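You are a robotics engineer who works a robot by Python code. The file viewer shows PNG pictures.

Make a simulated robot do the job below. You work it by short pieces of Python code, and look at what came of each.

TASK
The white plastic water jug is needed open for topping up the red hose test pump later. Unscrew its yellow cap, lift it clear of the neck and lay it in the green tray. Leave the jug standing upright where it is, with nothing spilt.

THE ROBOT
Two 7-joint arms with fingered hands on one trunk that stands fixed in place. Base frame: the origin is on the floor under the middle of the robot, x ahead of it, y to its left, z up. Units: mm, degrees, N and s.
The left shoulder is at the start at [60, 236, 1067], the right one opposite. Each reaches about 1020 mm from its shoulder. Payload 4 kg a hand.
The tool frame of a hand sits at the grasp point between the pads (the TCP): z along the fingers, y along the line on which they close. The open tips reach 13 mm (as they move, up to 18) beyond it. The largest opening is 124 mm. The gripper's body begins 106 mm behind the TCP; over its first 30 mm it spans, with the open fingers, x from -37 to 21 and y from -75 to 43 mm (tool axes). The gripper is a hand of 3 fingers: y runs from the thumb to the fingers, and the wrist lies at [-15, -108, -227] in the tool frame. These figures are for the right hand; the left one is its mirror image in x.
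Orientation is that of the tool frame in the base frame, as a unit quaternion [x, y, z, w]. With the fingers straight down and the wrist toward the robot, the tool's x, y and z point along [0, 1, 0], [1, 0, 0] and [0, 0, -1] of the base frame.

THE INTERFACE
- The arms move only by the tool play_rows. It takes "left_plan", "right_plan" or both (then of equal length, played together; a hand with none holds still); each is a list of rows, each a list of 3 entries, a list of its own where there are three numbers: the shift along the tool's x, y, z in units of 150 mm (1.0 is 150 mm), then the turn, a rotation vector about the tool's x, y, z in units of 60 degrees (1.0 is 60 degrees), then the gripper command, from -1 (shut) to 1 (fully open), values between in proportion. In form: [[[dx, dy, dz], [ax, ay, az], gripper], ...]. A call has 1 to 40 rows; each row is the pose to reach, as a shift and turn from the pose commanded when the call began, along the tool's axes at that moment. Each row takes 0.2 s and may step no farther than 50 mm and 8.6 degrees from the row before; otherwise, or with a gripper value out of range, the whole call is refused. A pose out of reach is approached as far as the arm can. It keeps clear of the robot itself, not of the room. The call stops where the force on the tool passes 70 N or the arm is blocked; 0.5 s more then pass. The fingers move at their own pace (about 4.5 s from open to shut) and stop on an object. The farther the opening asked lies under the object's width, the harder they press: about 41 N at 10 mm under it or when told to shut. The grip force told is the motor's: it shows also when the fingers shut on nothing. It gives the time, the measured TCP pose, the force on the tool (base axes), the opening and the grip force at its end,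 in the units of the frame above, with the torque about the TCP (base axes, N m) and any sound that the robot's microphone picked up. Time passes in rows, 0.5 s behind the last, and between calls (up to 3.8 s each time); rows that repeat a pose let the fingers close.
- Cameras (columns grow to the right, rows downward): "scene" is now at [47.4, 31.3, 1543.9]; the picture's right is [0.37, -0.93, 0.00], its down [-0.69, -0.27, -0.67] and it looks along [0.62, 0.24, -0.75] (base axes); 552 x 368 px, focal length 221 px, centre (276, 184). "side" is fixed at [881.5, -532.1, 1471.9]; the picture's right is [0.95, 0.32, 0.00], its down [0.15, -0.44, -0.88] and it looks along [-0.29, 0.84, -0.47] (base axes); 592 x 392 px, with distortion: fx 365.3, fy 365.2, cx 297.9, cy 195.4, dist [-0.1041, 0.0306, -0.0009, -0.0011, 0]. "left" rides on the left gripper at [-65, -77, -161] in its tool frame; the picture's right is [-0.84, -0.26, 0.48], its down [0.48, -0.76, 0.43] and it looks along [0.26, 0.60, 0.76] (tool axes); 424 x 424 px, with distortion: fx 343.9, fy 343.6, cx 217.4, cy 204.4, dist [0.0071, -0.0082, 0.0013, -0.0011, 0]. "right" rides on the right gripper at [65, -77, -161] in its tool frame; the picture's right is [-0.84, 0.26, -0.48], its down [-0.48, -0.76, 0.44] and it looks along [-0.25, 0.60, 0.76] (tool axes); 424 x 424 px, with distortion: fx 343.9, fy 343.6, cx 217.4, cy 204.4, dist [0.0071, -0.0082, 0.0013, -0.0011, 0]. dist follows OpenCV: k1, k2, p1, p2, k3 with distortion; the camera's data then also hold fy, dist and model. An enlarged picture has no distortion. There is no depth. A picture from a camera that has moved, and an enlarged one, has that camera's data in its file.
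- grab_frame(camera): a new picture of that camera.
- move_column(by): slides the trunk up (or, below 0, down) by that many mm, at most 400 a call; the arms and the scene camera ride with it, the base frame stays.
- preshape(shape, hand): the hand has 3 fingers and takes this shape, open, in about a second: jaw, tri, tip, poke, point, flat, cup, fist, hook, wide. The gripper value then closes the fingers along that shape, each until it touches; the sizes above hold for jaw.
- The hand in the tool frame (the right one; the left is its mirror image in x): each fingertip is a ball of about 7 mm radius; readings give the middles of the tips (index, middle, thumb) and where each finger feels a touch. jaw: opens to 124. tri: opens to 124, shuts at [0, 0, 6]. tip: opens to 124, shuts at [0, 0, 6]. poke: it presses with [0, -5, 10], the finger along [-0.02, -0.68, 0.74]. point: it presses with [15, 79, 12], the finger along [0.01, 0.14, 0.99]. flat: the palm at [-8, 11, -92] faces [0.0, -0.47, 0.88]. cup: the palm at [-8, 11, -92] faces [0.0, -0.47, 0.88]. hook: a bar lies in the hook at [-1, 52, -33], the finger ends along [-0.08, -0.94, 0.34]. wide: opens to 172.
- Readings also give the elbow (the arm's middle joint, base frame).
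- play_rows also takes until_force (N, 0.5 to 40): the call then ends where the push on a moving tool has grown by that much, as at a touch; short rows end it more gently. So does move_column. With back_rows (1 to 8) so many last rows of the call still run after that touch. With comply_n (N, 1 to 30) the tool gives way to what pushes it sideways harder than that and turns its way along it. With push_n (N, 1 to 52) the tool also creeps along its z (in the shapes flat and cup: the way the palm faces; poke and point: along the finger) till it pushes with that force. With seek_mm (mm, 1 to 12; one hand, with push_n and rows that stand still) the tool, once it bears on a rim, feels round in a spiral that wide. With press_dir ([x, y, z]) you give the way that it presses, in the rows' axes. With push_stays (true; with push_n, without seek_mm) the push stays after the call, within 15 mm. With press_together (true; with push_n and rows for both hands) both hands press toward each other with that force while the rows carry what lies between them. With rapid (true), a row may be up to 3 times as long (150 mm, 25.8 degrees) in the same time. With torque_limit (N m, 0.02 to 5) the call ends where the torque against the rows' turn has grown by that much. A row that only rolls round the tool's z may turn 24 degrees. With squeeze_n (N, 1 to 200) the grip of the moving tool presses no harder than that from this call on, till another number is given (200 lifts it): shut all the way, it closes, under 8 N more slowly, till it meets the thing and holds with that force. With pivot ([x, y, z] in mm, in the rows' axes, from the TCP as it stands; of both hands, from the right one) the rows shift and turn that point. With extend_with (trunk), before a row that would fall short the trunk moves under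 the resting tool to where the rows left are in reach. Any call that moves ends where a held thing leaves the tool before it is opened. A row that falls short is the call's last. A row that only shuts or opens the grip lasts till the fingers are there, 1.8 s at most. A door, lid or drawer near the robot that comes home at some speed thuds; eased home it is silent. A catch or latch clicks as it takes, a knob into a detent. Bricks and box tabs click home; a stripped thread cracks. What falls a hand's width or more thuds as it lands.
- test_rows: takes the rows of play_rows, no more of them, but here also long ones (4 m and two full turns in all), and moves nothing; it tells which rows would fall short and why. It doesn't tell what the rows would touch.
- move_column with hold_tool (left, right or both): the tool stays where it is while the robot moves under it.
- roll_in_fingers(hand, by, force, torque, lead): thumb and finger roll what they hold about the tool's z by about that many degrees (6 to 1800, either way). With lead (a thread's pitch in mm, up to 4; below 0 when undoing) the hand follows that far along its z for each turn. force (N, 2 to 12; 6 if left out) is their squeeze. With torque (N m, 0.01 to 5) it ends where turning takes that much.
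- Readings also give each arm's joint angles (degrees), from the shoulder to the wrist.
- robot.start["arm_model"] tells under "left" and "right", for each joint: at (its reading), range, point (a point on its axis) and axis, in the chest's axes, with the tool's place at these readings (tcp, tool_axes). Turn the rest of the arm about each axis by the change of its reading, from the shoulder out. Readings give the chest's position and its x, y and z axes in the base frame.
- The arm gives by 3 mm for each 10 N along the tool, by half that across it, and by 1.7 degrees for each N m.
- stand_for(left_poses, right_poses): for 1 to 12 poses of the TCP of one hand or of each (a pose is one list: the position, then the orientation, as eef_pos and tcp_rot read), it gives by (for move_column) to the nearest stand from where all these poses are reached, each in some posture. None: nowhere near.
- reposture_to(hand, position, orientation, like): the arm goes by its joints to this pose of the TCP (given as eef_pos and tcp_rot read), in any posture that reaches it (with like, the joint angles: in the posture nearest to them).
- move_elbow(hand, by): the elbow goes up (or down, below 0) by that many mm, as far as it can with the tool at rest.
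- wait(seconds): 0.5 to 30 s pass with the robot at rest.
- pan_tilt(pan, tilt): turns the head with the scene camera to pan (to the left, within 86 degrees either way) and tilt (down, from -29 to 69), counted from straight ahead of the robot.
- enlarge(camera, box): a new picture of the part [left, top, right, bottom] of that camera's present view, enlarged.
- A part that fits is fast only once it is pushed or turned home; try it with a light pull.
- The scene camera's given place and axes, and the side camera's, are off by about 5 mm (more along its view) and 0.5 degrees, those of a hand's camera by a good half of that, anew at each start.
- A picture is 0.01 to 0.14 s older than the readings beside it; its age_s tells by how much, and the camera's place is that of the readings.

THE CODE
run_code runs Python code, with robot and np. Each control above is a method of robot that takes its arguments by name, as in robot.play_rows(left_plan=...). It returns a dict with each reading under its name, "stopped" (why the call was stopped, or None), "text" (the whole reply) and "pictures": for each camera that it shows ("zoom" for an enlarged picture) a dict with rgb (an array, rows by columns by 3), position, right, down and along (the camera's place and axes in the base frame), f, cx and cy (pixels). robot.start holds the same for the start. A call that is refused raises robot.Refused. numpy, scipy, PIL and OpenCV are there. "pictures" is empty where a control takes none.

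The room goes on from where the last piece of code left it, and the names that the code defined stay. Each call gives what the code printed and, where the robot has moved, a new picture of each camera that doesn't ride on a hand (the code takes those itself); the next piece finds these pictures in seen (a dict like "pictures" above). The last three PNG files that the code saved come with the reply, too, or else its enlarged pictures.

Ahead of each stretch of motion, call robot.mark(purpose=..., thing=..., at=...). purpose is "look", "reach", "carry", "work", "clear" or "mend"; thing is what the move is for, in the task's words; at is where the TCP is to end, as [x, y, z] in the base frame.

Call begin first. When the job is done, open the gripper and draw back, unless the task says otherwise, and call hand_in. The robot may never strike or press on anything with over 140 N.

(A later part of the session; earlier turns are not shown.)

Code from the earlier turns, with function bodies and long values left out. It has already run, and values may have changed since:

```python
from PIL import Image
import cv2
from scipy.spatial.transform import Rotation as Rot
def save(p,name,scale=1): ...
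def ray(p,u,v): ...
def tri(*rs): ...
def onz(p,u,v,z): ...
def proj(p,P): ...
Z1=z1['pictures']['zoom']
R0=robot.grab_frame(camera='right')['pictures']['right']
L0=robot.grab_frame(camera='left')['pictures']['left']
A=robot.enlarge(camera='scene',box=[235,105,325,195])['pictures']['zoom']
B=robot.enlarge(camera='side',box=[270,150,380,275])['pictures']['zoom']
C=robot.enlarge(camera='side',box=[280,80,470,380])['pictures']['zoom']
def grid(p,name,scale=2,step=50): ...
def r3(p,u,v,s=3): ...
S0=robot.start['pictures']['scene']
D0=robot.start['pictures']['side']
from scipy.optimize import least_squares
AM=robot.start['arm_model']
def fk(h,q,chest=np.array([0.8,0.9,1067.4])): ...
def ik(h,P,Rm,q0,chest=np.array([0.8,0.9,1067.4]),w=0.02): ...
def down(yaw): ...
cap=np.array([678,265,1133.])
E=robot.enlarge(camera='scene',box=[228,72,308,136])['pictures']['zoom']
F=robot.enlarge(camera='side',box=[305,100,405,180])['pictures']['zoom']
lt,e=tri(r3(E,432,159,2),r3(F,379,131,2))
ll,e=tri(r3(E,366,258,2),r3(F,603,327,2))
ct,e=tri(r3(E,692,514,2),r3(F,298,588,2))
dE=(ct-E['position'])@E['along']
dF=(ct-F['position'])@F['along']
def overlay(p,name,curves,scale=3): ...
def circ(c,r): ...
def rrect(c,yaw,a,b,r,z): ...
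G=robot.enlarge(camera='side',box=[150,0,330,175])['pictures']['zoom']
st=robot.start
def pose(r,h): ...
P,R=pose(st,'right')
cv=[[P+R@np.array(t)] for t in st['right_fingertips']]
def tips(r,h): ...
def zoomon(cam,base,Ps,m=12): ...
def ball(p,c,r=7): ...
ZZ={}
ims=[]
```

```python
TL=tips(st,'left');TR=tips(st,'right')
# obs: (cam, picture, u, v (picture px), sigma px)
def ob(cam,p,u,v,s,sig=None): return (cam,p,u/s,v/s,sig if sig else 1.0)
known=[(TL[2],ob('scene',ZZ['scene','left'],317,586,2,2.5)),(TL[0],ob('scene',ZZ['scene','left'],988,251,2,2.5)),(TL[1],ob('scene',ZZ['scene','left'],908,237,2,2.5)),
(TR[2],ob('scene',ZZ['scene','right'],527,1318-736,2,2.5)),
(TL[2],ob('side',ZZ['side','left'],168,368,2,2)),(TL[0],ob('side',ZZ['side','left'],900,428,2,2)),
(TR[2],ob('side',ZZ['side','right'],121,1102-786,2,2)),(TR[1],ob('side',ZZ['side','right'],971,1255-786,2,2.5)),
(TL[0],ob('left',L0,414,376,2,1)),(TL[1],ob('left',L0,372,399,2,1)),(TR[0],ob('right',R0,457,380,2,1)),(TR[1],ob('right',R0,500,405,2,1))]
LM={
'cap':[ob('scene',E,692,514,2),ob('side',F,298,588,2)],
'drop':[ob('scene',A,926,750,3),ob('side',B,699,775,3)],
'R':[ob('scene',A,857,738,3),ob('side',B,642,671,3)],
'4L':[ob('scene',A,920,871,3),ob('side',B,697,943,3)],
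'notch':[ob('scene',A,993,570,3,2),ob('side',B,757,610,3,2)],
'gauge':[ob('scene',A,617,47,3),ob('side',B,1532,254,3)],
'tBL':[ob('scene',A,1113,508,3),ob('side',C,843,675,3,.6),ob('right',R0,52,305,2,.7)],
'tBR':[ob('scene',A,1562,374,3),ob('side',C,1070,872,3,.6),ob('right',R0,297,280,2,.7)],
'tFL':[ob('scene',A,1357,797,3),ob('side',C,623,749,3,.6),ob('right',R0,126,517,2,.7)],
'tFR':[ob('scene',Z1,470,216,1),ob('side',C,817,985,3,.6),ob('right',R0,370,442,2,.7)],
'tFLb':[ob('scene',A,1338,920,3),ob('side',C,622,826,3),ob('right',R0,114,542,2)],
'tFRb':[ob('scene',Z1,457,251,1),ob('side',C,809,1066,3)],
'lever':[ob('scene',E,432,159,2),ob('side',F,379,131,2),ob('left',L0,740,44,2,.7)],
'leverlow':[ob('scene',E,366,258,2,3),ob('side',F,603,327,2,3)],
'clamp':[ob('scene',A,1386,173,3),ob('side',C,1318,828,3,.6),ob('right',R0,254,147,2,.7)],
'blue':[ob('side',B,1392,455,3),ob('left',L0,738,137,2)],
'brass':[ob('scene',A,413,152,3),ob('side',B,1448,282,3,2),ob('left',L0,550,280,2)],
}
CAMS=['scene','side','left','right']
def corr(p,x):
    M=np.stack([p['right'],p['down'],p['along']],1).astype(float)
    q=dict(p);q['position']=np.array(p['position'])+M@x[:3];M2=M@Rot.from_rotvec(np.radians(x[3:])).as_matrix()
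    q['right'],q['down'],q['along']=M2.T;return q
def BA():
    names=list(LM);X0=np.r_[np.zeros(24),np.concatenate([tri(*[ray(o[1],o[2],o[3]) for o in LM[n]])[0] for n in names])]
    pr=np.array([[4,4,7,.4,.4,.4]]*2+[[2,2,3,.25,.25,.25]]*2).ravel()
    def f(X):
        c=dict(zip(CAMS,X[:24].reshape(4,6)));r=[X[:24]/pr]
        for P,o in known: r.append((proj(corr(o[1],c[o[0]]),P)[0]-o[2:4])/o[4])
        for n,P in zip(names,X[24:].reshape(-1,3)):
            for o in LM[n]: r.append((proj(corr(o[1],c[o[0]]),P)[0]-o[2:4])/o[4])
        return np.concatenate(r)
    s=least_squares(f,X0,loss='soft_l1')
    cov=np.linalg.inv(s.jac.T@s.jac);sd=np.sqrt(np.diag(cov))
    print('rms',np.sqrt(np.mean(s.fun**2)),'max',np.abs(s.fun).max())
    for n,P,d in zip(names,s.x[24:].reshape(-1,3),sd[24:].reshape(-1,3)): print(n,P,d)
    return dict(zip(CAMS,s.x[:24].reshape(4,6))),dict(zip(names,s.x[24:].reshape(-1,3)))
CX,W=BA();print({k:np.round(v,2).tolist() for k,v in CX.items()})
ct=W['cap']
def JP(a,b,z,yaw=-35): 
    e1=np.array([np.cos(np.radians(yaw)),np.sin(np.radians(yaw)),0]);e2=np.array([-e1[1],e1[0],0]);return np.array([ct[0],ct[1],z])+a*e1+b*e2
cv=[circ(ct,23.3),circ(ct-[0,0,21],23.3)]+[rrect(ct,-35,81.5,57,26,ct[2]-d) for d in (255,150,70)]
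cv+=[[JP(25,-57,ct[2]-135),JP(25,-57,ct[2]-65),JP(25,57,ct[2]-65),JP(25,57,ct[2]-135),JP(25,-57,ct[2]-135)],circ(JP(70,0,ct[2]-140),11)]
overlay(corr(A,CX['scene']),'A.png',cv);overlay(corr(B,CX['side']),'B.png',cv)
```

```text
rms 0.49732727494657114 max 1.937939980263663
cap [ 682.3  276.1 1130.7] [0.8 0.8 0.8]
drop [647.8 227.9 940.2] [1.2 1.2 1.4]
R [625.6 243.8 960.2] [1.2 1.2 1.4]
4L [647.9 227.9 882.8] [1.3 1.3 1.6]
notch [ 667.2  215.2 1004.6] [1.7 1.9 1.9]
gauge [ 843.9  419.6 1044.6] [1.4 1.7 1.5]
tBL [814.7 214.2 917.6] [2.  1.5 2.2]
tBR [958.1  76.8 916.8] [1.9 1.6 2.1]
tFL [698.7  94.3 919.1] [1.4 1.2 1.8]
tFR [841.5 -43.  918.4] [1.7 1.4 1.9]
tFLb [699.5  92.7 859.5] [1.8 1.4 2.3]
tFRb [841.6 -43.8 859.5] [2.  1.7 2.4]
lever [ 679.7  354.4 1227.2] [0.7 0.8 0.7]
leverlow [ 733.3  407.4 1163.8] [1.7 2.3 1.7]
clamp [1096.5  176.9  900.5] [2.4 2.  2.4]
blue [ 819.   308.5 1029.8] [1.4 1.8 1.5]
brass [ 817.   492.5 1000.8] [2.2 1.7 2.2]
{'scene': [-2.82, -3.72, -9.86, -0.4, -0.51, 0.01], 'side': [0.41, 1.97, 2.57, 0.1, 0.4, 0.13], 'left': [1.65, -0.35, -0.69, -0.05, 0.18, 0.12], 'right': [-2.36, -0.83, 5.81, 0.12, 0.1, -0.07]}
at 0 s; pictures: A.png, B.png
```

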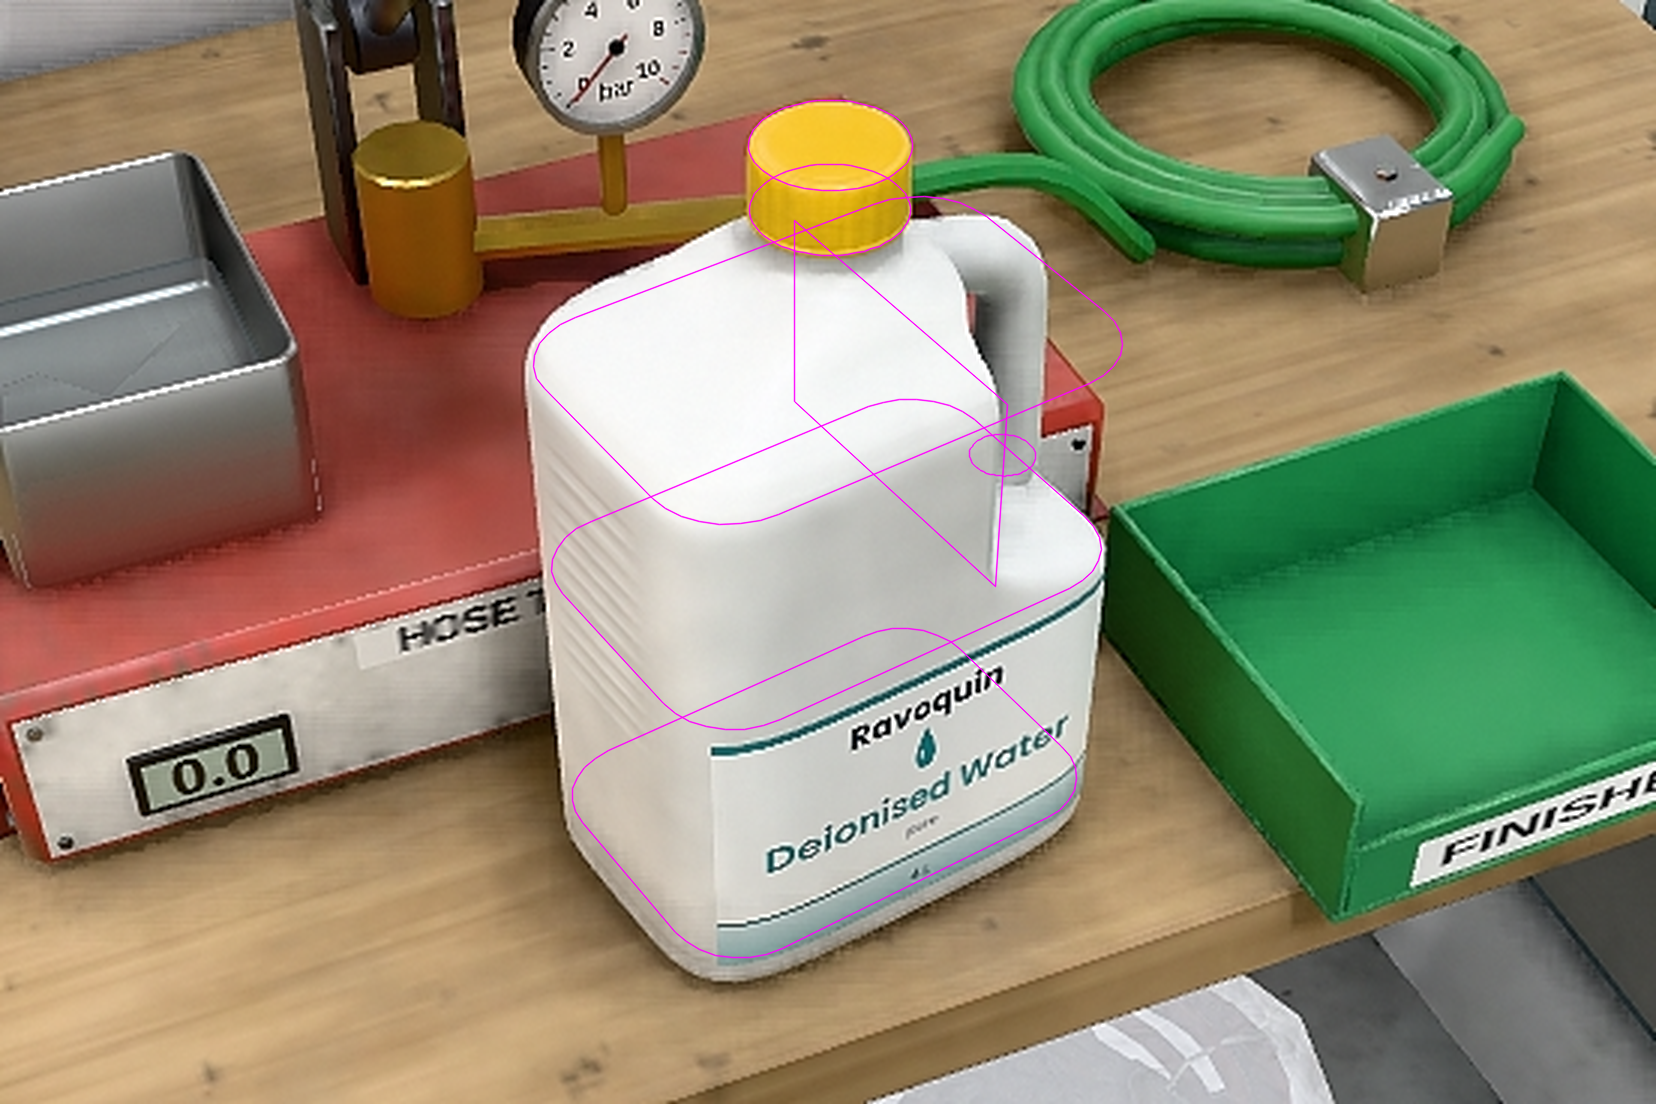

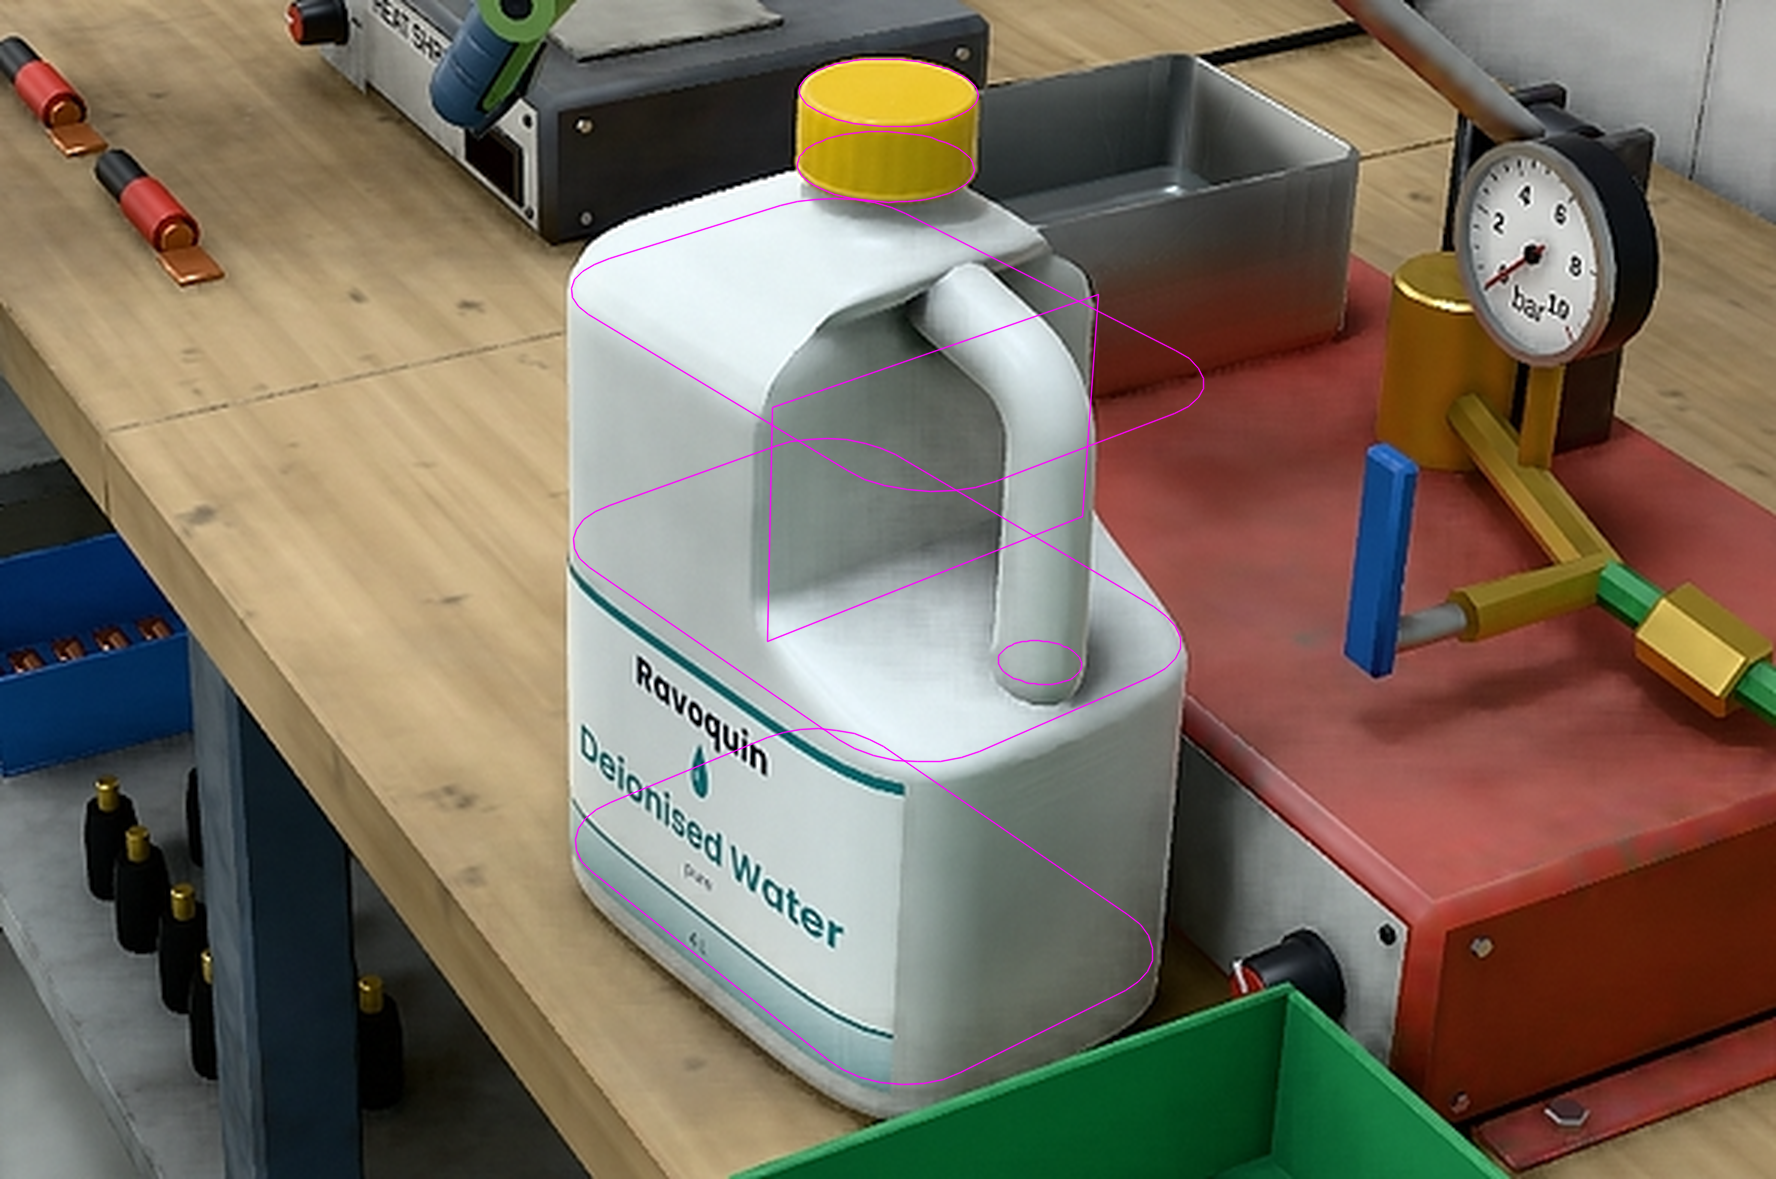

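```python
from scipy.spatial.transform import Slerp
CMD={h:[np.array(st[h+'_eef_pos'],float),pose(st,h)[1],1.0] for h in ('left','right')}
def g_of(w): return float(np.clip(2*w/124-1,-1,1))
def rows_of(h,poses):
    P0,R0_,_=CMD[h]
    return [[(R0_.T@(P-P0)/150).tolist(),(np.degrees(Rot.from_matrix(R0_.T@R).as_rotvec())/60).tolist(),float(g)] for P,R,g in poses]
def bez(cp,t):
    cp=[np.array(c,float) for c in cp]
    while len(cp)>1: cp=[a*(1-t)+b*t for a,b in zip(cp,cp[1:])]
    return cp[0]
def ease(t): 
    t=np.clip(t,0,1);return 0.25*t+0.75*(3*t*t-2*t**3)
def curve(start,cps,R1,g1,n,rot_end=1.0,rot_start=0.0):
    P0,R0_,g0=start;sl=Slerp([0,1],Rot.from_matrix([R0_,R1]))
    return [(bez([P0]+list(cps),ease(i/n)),sl(ease((i/n-rot_start)/(rot_end-rot_start))).as_matrix(),g1) for i in range(1,n+1)]
def steps(h,poses):
    ps=[CMD[h]]+list(poses)
    return max(np.linalg.norm(b[0]-a[0]) for a,b in zip(ps,ps[1:])),max(np.degrees(Rot.from_matrix(a[1].T@b[1]).magnitude()) for a,b in zip(ps,ps[1:]))
def play(left=None,right=None,**kw):
    global last
    a={}
    if left is not None:a['left_plan']=rows_of('left',left)
    if right is not None:a['right_plan']=rows_of('right',right)
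    r=robot.play_rows(**a,**kw);last=r
    for h,ps in (('left',left),('right',right)):
        if ps is None: continue
        if r['stopped']: CMD[h]=[*pose(r,h),ps[-1][2]]
        else: CMD[h]=list(ps[-1])
    return r
def side_R(az,pitch):
    a=np.radians(az);p=np.radians(pitch)
    z=np.array([np.cos(a)*np.cos(p),np.sin(a)*np.cos(p),-np.sin(p)]);y=np.array([np.sin(a),-np.cos(a),0]);return np.stack([np.cross(y,z),y,z],1)
for az,pitch in ((48,0),(48,10),(48,20)):
    Rg=side_R(az,pitch)
    ps=curve(CMD['right'],[JP(0,-250,1080),JP(-30.5,-200,1033),JP(-30.5,-28,1033)],Rg,1,24,0.8)
    print(az,pitch,steps('right',ps))
    t=robot.test_rows(right_plan=rows_of('right',ps));print(t['text'])
    q=np.array(AM['right']['at'])
    for P,R,g in ps: q,e=ik('right',P,R,q)
    print(q,e,fk('right',q)[2][[3,5]])
print(t.keys())
```

```text
48 0 (np.float64(19.812614205583255), np.float64(6.985981436646563))
every row is in reach
right fingertips at the last pose, as now bent (base frame): [[697.0, 227.0, 1043.0], [697.0, 227.0, 1026.0], [592.0, 318.0, 1035.0]]
[  -0.3   86.4   71.8  102.4 -164.    89.8  172. ] 78.38915701733332 [[ 456.8 -202.8 1093.6]
 [ 420.4  168.8 1103.8]]
48 10 (np.float64(19.812614205583255), np.float64(6.364337509151914))
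every row is in reach
right fingertips at the last pose, as now bent (base frame): [[697.0, 228.0, 1042.0], [696.0, 226.0, 1026.0], [592.0, 318.0, 1035.0]]
[  -1.1   86.9   70.1  102.3 -164.    91.5  172. ] 30.336800702015278 [[ 456.4 -196.5 1091.3]
 [ 415.7  174.8 1090.6]]
48 20 (np.float64(19.812614205583255), np.float64(5.759610736087492))
every row is in reach
right fingertips at the last pose, as now bent (base frame): [[698.0, 229.0, 1041.0], [694.0, 225.0, 1025.0], [592.0, 318.0, 1035.0]]
[  -2.5   85.5   69.3  101.4 -159.1   92.3  169.9] 0.00019688120100337975 [[ 454.9 -190.9 1103. ]
 [ 415.4  180.5 1096.4]]
dict_keys(['stopped', 'text', 'every row is in reach', 'right fingertips at the last pose, as now bent (base frame)', 'pictures'])
at 0 s; pictures: scene, side
```

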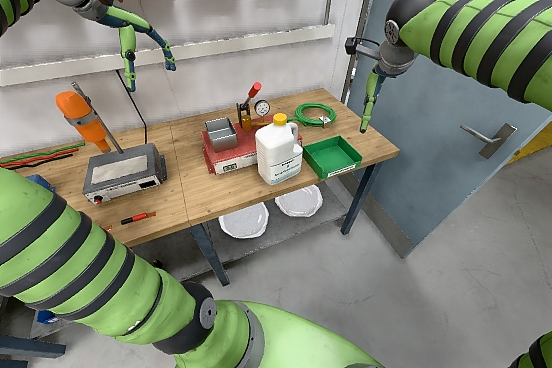

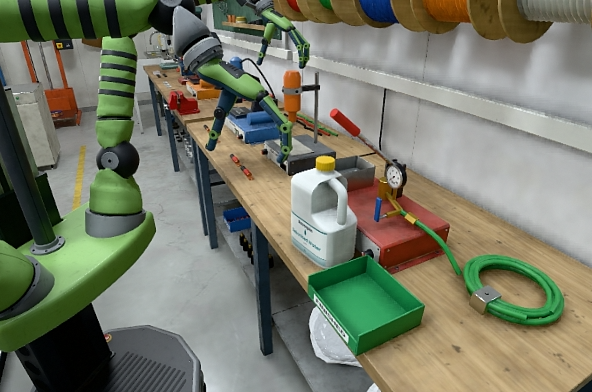

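```python
Rg=side_R(49,20)
robot.mark(purpose='reach',thing='white plastic water jug',at=JP(-30.5,-29,1033).tolist())
ps=curve(CMD['right'],[JP(20,-240,1110),JP(-30.5,-190,1042),JP(-30.5,-98,1036)],Rg,1,20,0.92)
print(steps('right',ps),robot.test_rows(right_plan=rows_of('right',ps))['text'])
r=play(right=ps);print(r['text'])
def jugcurves(): return [circ(ct,23.7),circ(ct-[0,0,21],23.7),rrect(ct,-35,83,59,26,1033),[JP(22,-58,1003),JP(22,-58,1062),JP(22,58,1062),JP(22,58,1003),JP(22,-58,1003)]]
R1=robot.grab_frame(camera='right')['pictures']['right']
A1=robot.enlarge(camera='scene',box=[235,105,325,195])['pictures']['zoom']
B1=robot.enlarge(camera='side',box=[250,150,360,275])['pictures']['zoom']
for p,c,n,s in ((R1,'right','r.png',2),(A1,'scene','A.png',2),(B1,'side','B.png',2)):
    q=corr(p,CX[c]);overlay(q,n,jugcurves()+[ball(q,t) for t in tips(r,'right')],s)
```

```text
(np.float64(22.21322286721377), np.float64(5.971163854518405)) every row is in reach
right fingertips at the last pose, as now bent (base frame): [[659.0, 173.0, 1044.0], [655.0, 169.0, 1028.0], [551.0, 260.0, 1037.0]]
clock: 6.2
left_eef_pos: [465.0, 544.7, 1312.5]
left_tcp_rot: [0.708, 0.707, 0.0, -0.001]
left_contact_force: [0.1, -0.5, 0.0]
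left_moment: [-0.03, -0.01, 0.01]
left_grip_width: 123.7
left_finger_force: 0.1
left_shape: jaw
left_fingertips: [[-7.9, 68.7, 5.0], [9.6, 69.0, 4.6], [-0.3, -69.8, 1.9]]
left_joint angles: [21.4, -7.4, -3.4, 78.7, -0.1, 67.4, -31.6]
left_elbow: [45.6, 368.3, 1443.1]
right_eef_pos: [600.9, 212.9, 1036.8]
right_tcp_rot: [0.746, 0.339, 0.522, -0.237]
right_contact_force: [0.7, 0.9, 0.7]
right_moment: [-0.01, -0.03, 0.04]
right_grip_width: 123.7
right_finger_force: 0.0
right_shape: jaw
right_fingertips: [[8.4, 69.2, 5.0], [-8.6, 68.8, 5.3], [-0.2, -68.9, 2.2]]
right_joint angles: [4.4, 81.1, 70.4, 115.9, -157.4, 97.4, 172.4]
right_elbow: [455.3, -245.2, 1116.0]
right joints allow a turn about the tool's z of: [40.0, -20.0]
trunk travel left (down, up): [-430.0, 160.0]
chest position: [1.1, 1.1, 1067.5]
chest axes: [[1.0, 0.0, -0.0016], [0.0, 1.0, -0.0011], [0.0016, 0.0011, 1.0]]
head pan, tilt: [21.5, 48.2]
at 6 s; pictures: scene, side, r.png, A.png, B.png
```

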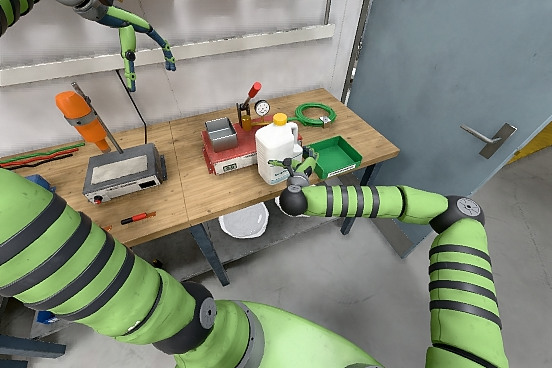

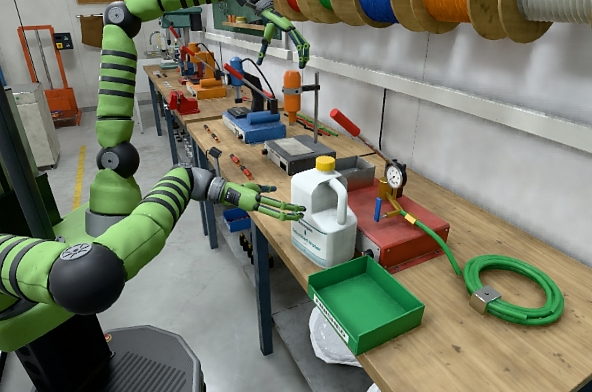

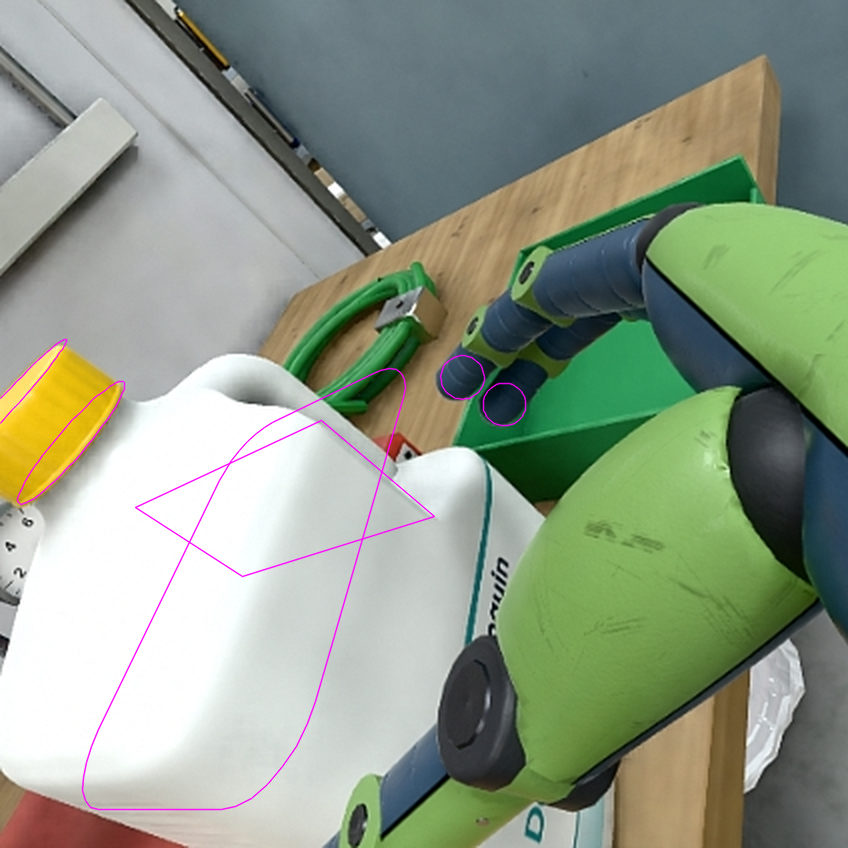

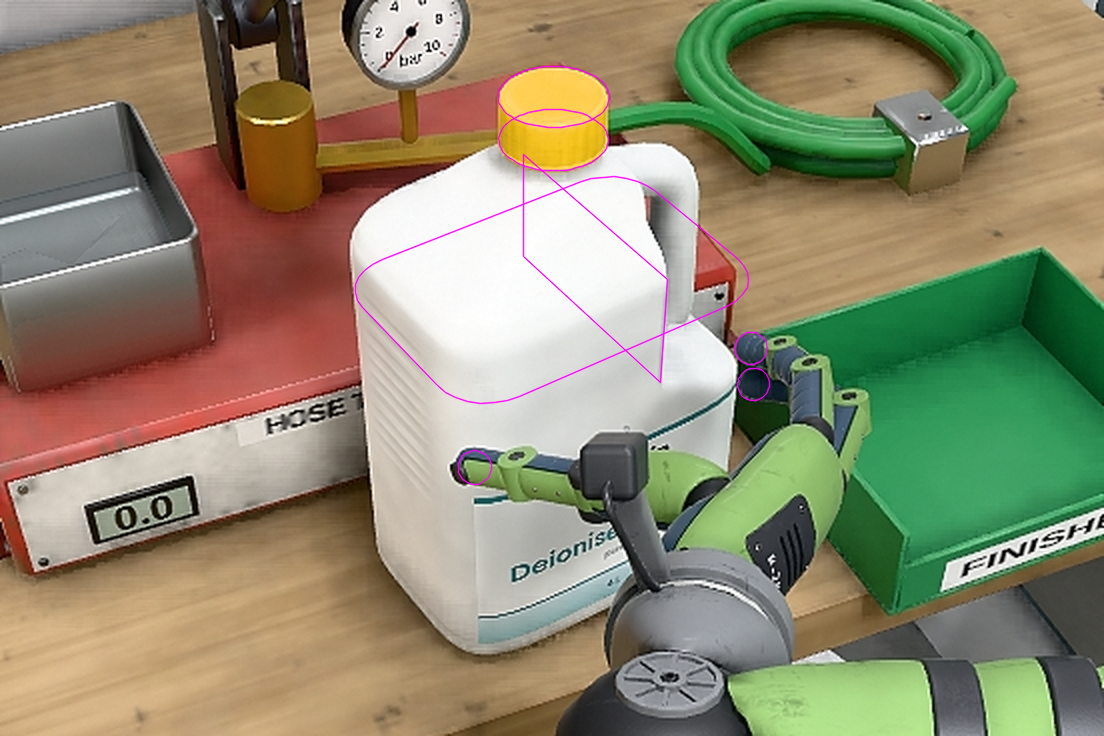

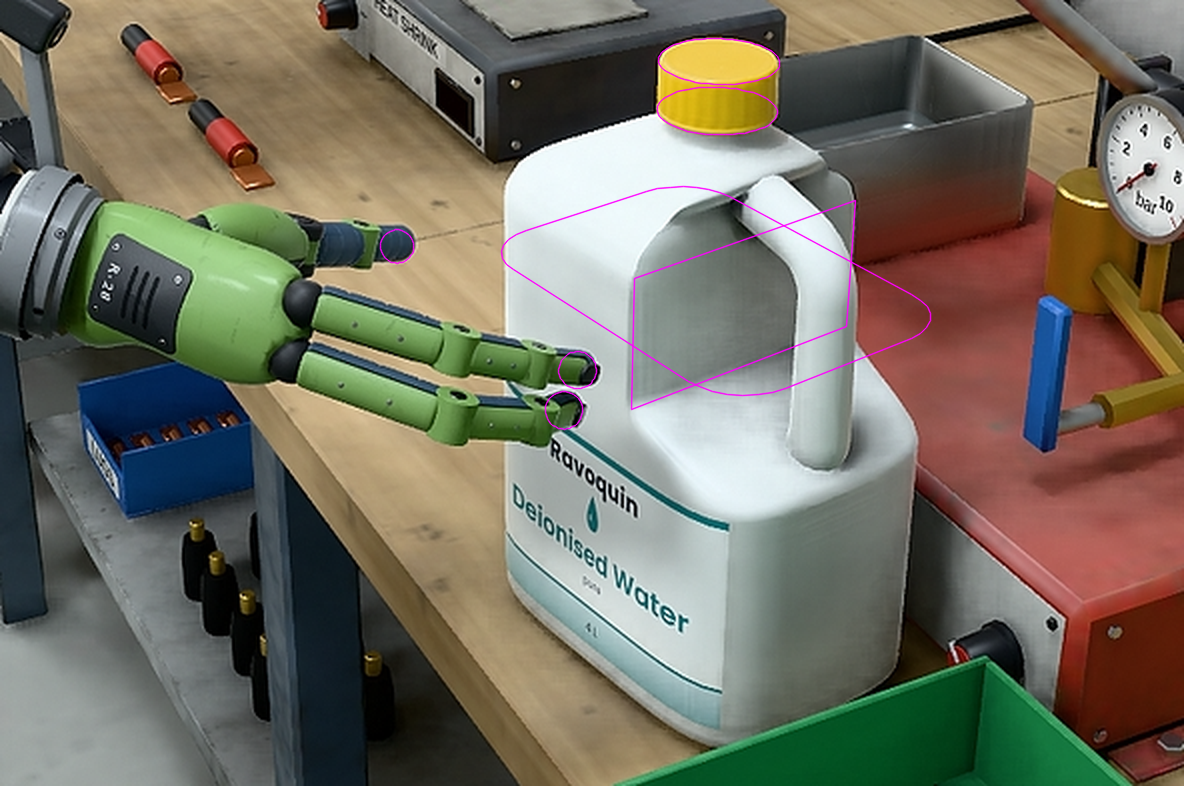

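```python
Pg=JP(-30.5,-31,1033)
ps=curve(CMD['right'],[Pg],Rg,1,8)
ps+=[(Pg,Rg,g_of(85))]*4
print(robot.test_rows(right_plan=rows_of('right',ps))['text'])
r=play(right=ps,squeeze_n=35)
def show(r,hs=('left','right')):
    print('stopped',r['stopped'])
    for l in r['text'].split('\n'):
        if l.startswith(('chest axes','head','trunk')):continue
        if any(l.startswith(o) for o in ('left','right') if o not in hs):continue
        print(l)
show(r,('right',))
def look(r,hand='right',bs=(235,105,325,195),bd=(270,140,380,265),cur=None):
    global R1,A1,B1
    R1=robot.grab_frame(camera=hand)['pictures'][hand]
    A1=robot.enlarge(camera='scene',box=list(bs))['pictures']['zoom']
    B1=robot.enlarge(camera='side',box=list(bd))['pictures']['zoom']
    for p,c,n,s in ((R1,hand,'r.png',2),(A1,'scene','A.png',2),(B1,'side','B.png',2)):
        q=corr(p,CX[c]);overlay(q,n,(jugcurves() if cur is None else cur),s)
look(r)
```

```text
every row is in reach
right fingertips at the last pose, as now bent (base frame): [[697.0, 228.0, 1041.0], [693.0, 223.0, 1025.0], [590.0, 314.0, 1035.0]]
stopped None
clock: 9.6
right_eef_pos: [639.4, 267.3, 1034.8]
right_tcp_rot: [0.746, 0.339, 0.522, -0.239]
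right_contact_force: [-2.0, 1.5, 2.4]
right_mean force: [-1.98, 0.9, 1.62]
right_moment: [0.08, 0.1, 0.1]
right_grip_width: 107.9
right_finger_force: 35.0
right_shape: jaw
right_fingertips: [[7.5, 60.9, 4.2], [-9.0, 60.8, 4.4], [-0.4, -59.1, 4.7]]
right_touch: [[8.5, 57.0, 4.8], [-8.8, 56.5, 4.5], [0.2, -54.7, 1.3]]
right_joint angles: [-1.8, 83.7, 68.9, 103.0, -157.8, 91.4, 170.7]
right_elbow: [455.4, -197.9, 1113.7]
right joints allow a turn about the tool's z of: [50.0, -20.0]
chest position: [0.8, 1.4, 1067.5]
at 10 s; pictures: scene, side, r.png, A.png, B.png
```

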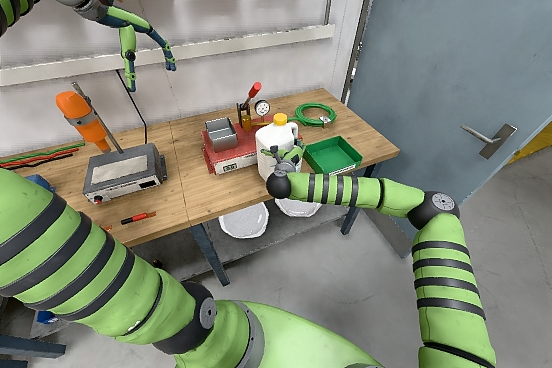

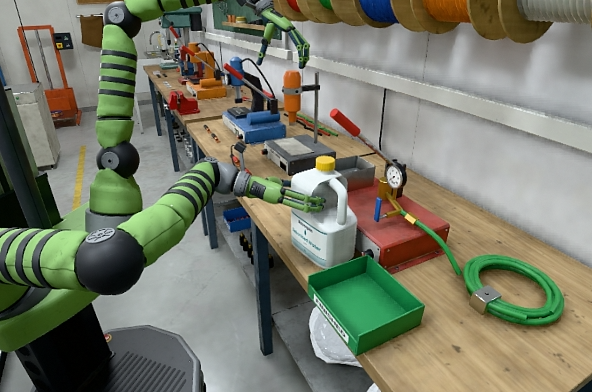

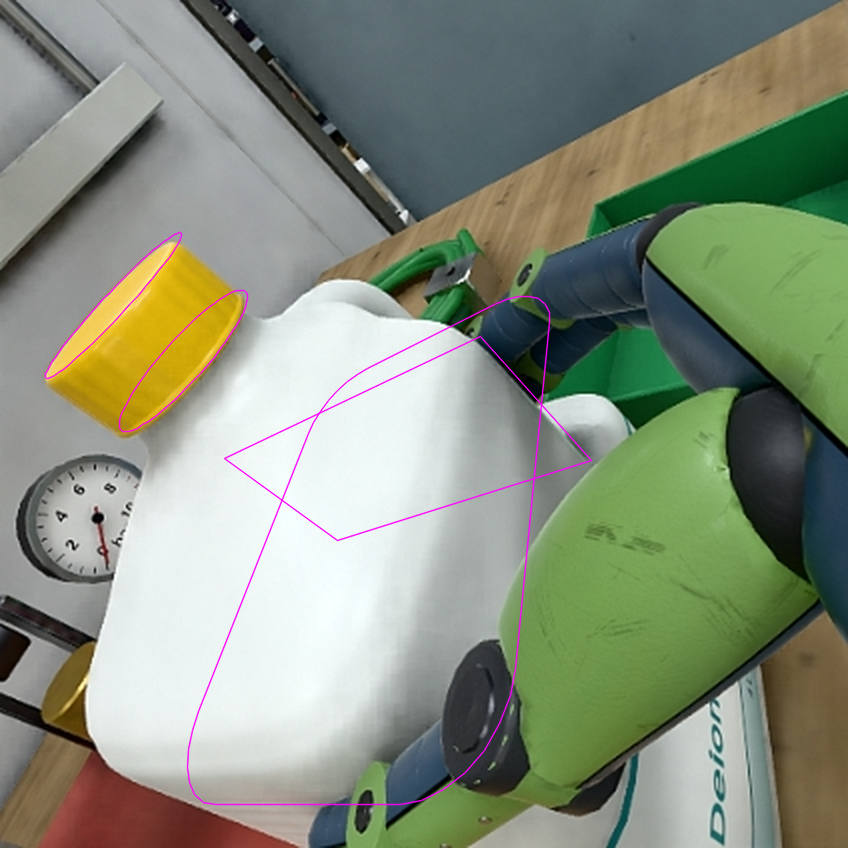

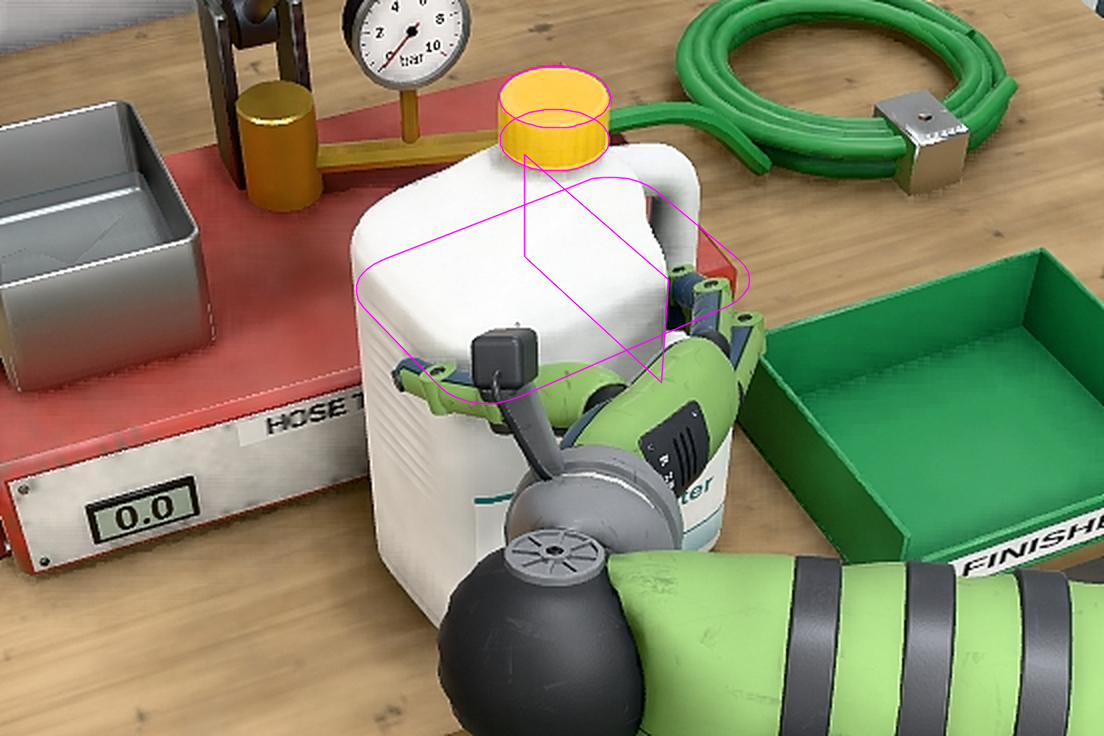

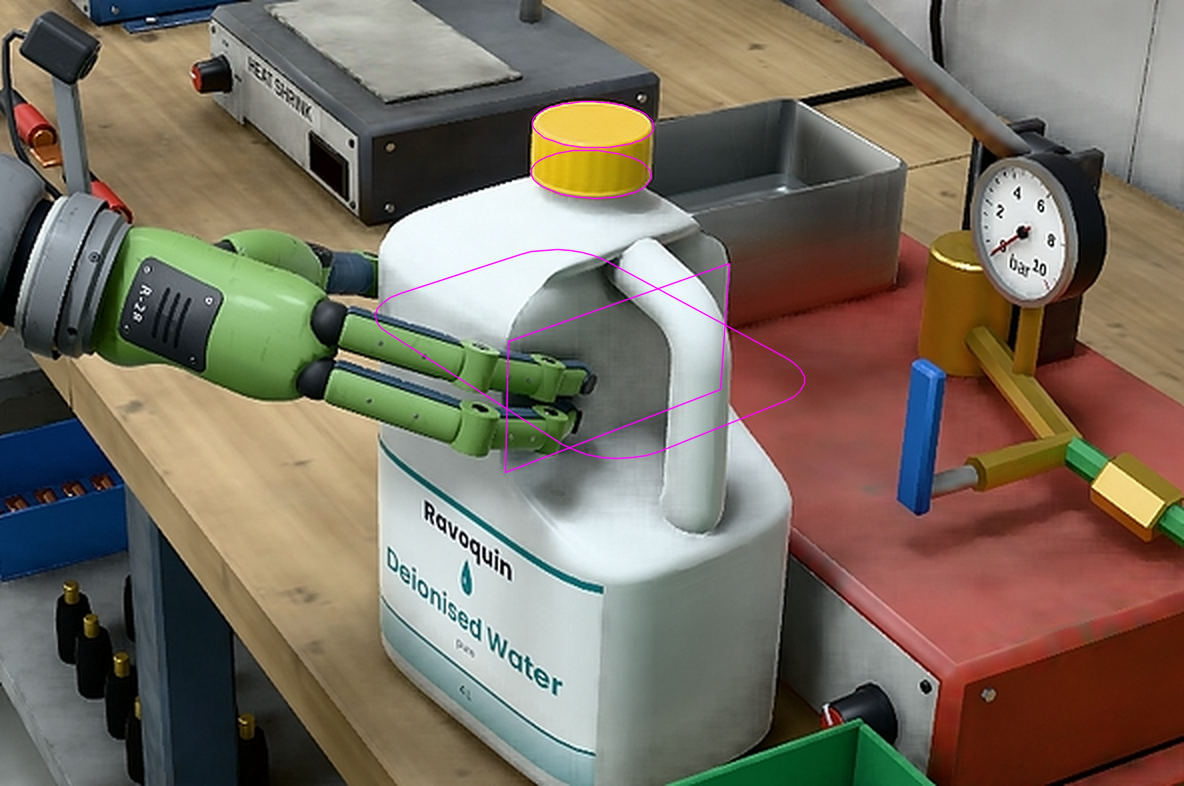

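```python
def onplane(p,u,v,P0,n):
    o,d=ray(p,u,v);return o+d*((P0-o)@n)/(d@n)
e2=JP(0,1,0)-JP(0,0,0);e1=JP(1,0,0)-JP(0,0,0)
Ph=onplane(corr(A,CX['scene']),975/3,217/3,ct,e2);print('handle top',Ph,(Ph-ct)@e1)
lev=np.array([W['lever']+(W['leverlow']-W['lever'])*t for t in np.linspace(0,2,40)])
def boxdist(P,R,pts,lo,hi):
    q=(pts-P)@R;return np.linalg.norm(np.maximum(0,np.maximum(np.array(lo)-q,q-np.array(hi))),axis=1).min()
def clear(P,R,pts,ymax=90):
    return min(boxdist(P,R,pts,[-24,-77,-106],[28,ymax,13]),boxdist(P,R,pts,[-21,-75,-136],[37,43,-106]),boxdist(P,R,pts,[-90,-160,-280],[60,0,-136]))
camR=R1['position'][None]
Pabove=np.array([ct[0],ct[1],1160.])
ps=curve(CMD['left'],[[510,420,1290],[585,300,1215],[660,274,1190],Pabove],down(-35),g_of(72),18,0.8)
for P,R,g in ps: print(P,round(clear(P,R,lev)-12),round(clear(P,R,camR)-25))
print(steps('left',ps),robot.test_rows(left_plan=rows_of('left',ps))['text'])
Pc=np.array([ct[0],ct[1],1125.])
print(robot.test_rows(left_plan=rows_of('left',ps+[(Pc,down(y),0) for y in range(-35,116,10)]))['text'])
```

```text
handle top [ 726.   245.5 1087.4] 53.33427689885712
[ 469.   534.8 1310.7] 197 298
[ 475.3  518.5 1307. ] 178 281
[ 484.2  497.1 1301.3] 154 259
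[ 495.8  471.8 1293.3] 126 233
[ 509.9  444.  1283.1] 96 205
[ 526.2  415.2 1271.1] 68 176
[ 544.4  386.9 1257.8] 40 150
[ 563.8  360.6 1243.9] 10 127
[ 583.6  337.3 1230.2] 14 108
[ 603.   317.9 1217.2] 27 96
[ 621.2  302.7 1205.3] 34 90
[ 637.5  291.5 1194.8] 36 88
[ 651.4  284.  1185.7] 34 91
[ 662.5  279.5 1178. ] 31 96
[ 670.8  277.1 1171.6] 28 101
[ 676.7  276.2 1166.4] 26 105
[ 680.3  276.  1162.5] 24 107
[ 682.3  276.1 1160. ] 23 109
(np.float64(36.137732407308626), np.float64(3.3251768643312793)) every row is in reach
left fingertips at the last pose, as now bent (base frame): [[733.0, 229.0, 1157.0], [743.0, 242.0, 1157.0], [625.0, 314.0, 1160.0]]
every row is in reach
left fingertips at the last pose, as now bent (base frame): [[659.0, 340.0, 1122.0], [644.0, 333.0, 1122.0], [710.0, 212.0, 1125.0]]
at 10 s; pictures: scene, side
```

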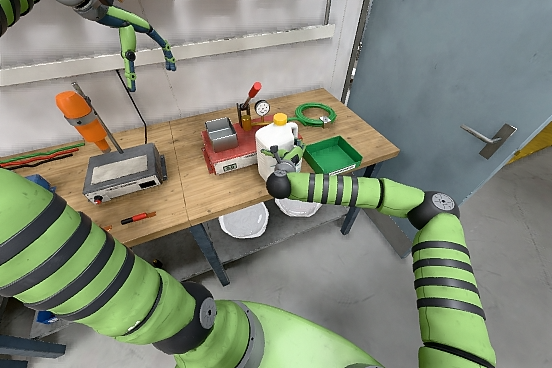

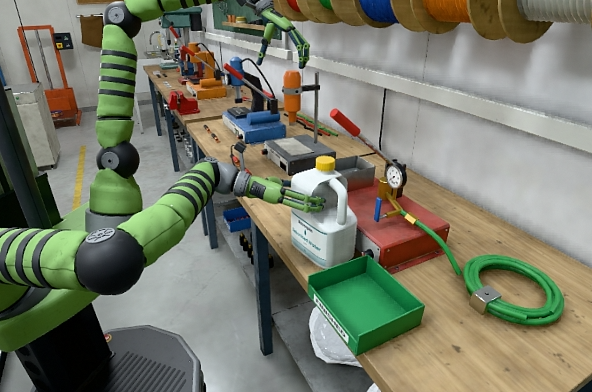

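```python
ps=curve(CMD['left'],[[480,400,1305],[545,275,1250],[660,268,1200],Pabove],down(-35),g_of(72),18,0.75)
cl=[(round(clear(P,R,lev)-12),round(clear(P,R,camR)-25)) for P,R,g in ps];print(cl,steps('left',ps))
t=robot.test_rows(left_plan=rows_of('left',ps))['text'];print(t)
assert min(min(c) for c in cl)>20 and t.startswith('every')
robot.mark(purpose='reach',thing='yellow cap',at=Pc.tolist())
r=play(left=ps);show(r)
look(r,'left',bs=(235,70,325,160),bd=(270,100,380,210),cur=jugcurves()[:2]+[[t] for t in tips(r,'left')])
```

```text
[(197, 297), (180, 279), (159, 255), (135, 227), (112, 197), (91, 168), (63, 142), (42, 119), (41, 101), (51, 89), (53, 82), (50, 81), (44, 85), (38, 91), (32, 98), (27, 103), (24, 107), (23, 109)] (np.float64(35.57344553573255), np.float64(3.54727112173788))
every row is in reach
left fingertips at the last pose, as now bent (base frame): [[733.0, 229.0, 1157.0], [743.0, 242.0, 1157.0], [625.0, 314.0, 1160.0]]
stopped None
clock: 14.7
left_eef_pos: [680.7, 274.2, 1161.8]
left_tcp_rot: [0.886, 0.463, -0.001, -0.002]
left_contact_force: [-0.3, 0.6, 0.1]
left_moment: [-0.01, -0.01, 0.02]
left_grip_width: 72.0
left_finger_force: 0.0
left_shape: jaw
left_fingertips: [[-7.7, 43.8, 4.9], [8.9, 42.8, 4.6], [-0.5, -44.8, 6.2]]
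left_joint angles: [7.9, 19.3, 11.7, 80.2, -2.9, 51.2, -36.7]
left_elbow: [227.1, 372.5, 1403.5]
right_eef_pos: [639.6, 267.2, 1034.6]
right_tcp_rot: [0.746, 0.34, 0.521, -0.238]
right_contact_force: [-2.2, 1.2, 1.1]
right_moment: [0.03, 0.08, 0.11]
right_grip_width: 107.2
right_finger_force: 35.3
right_shape: jaw
right_fingertips: [[7.5, 60.9, 4.2], [-9.0, 60.8, 4.4], [-0.4, -59.1, 4.7]]
right_touch: [[7.7, 56.7, 5.1], [-9.4, 55.4, 5.5], [0.4, -53.4, 0.7]]
right_joint angles: [-1.9, 83.7, 68.9, 103.1, -157.9, 91.5, 170.7]
right_elbow: [455.4, -197.9, 1113.7]
left joints allow a turn about the tool's z of: [80.0, -160.0]
chest position: [3.1, 0.6, 1066.4]
at 15 s; pictures: scene, side, r.png, A.png, B.png
```

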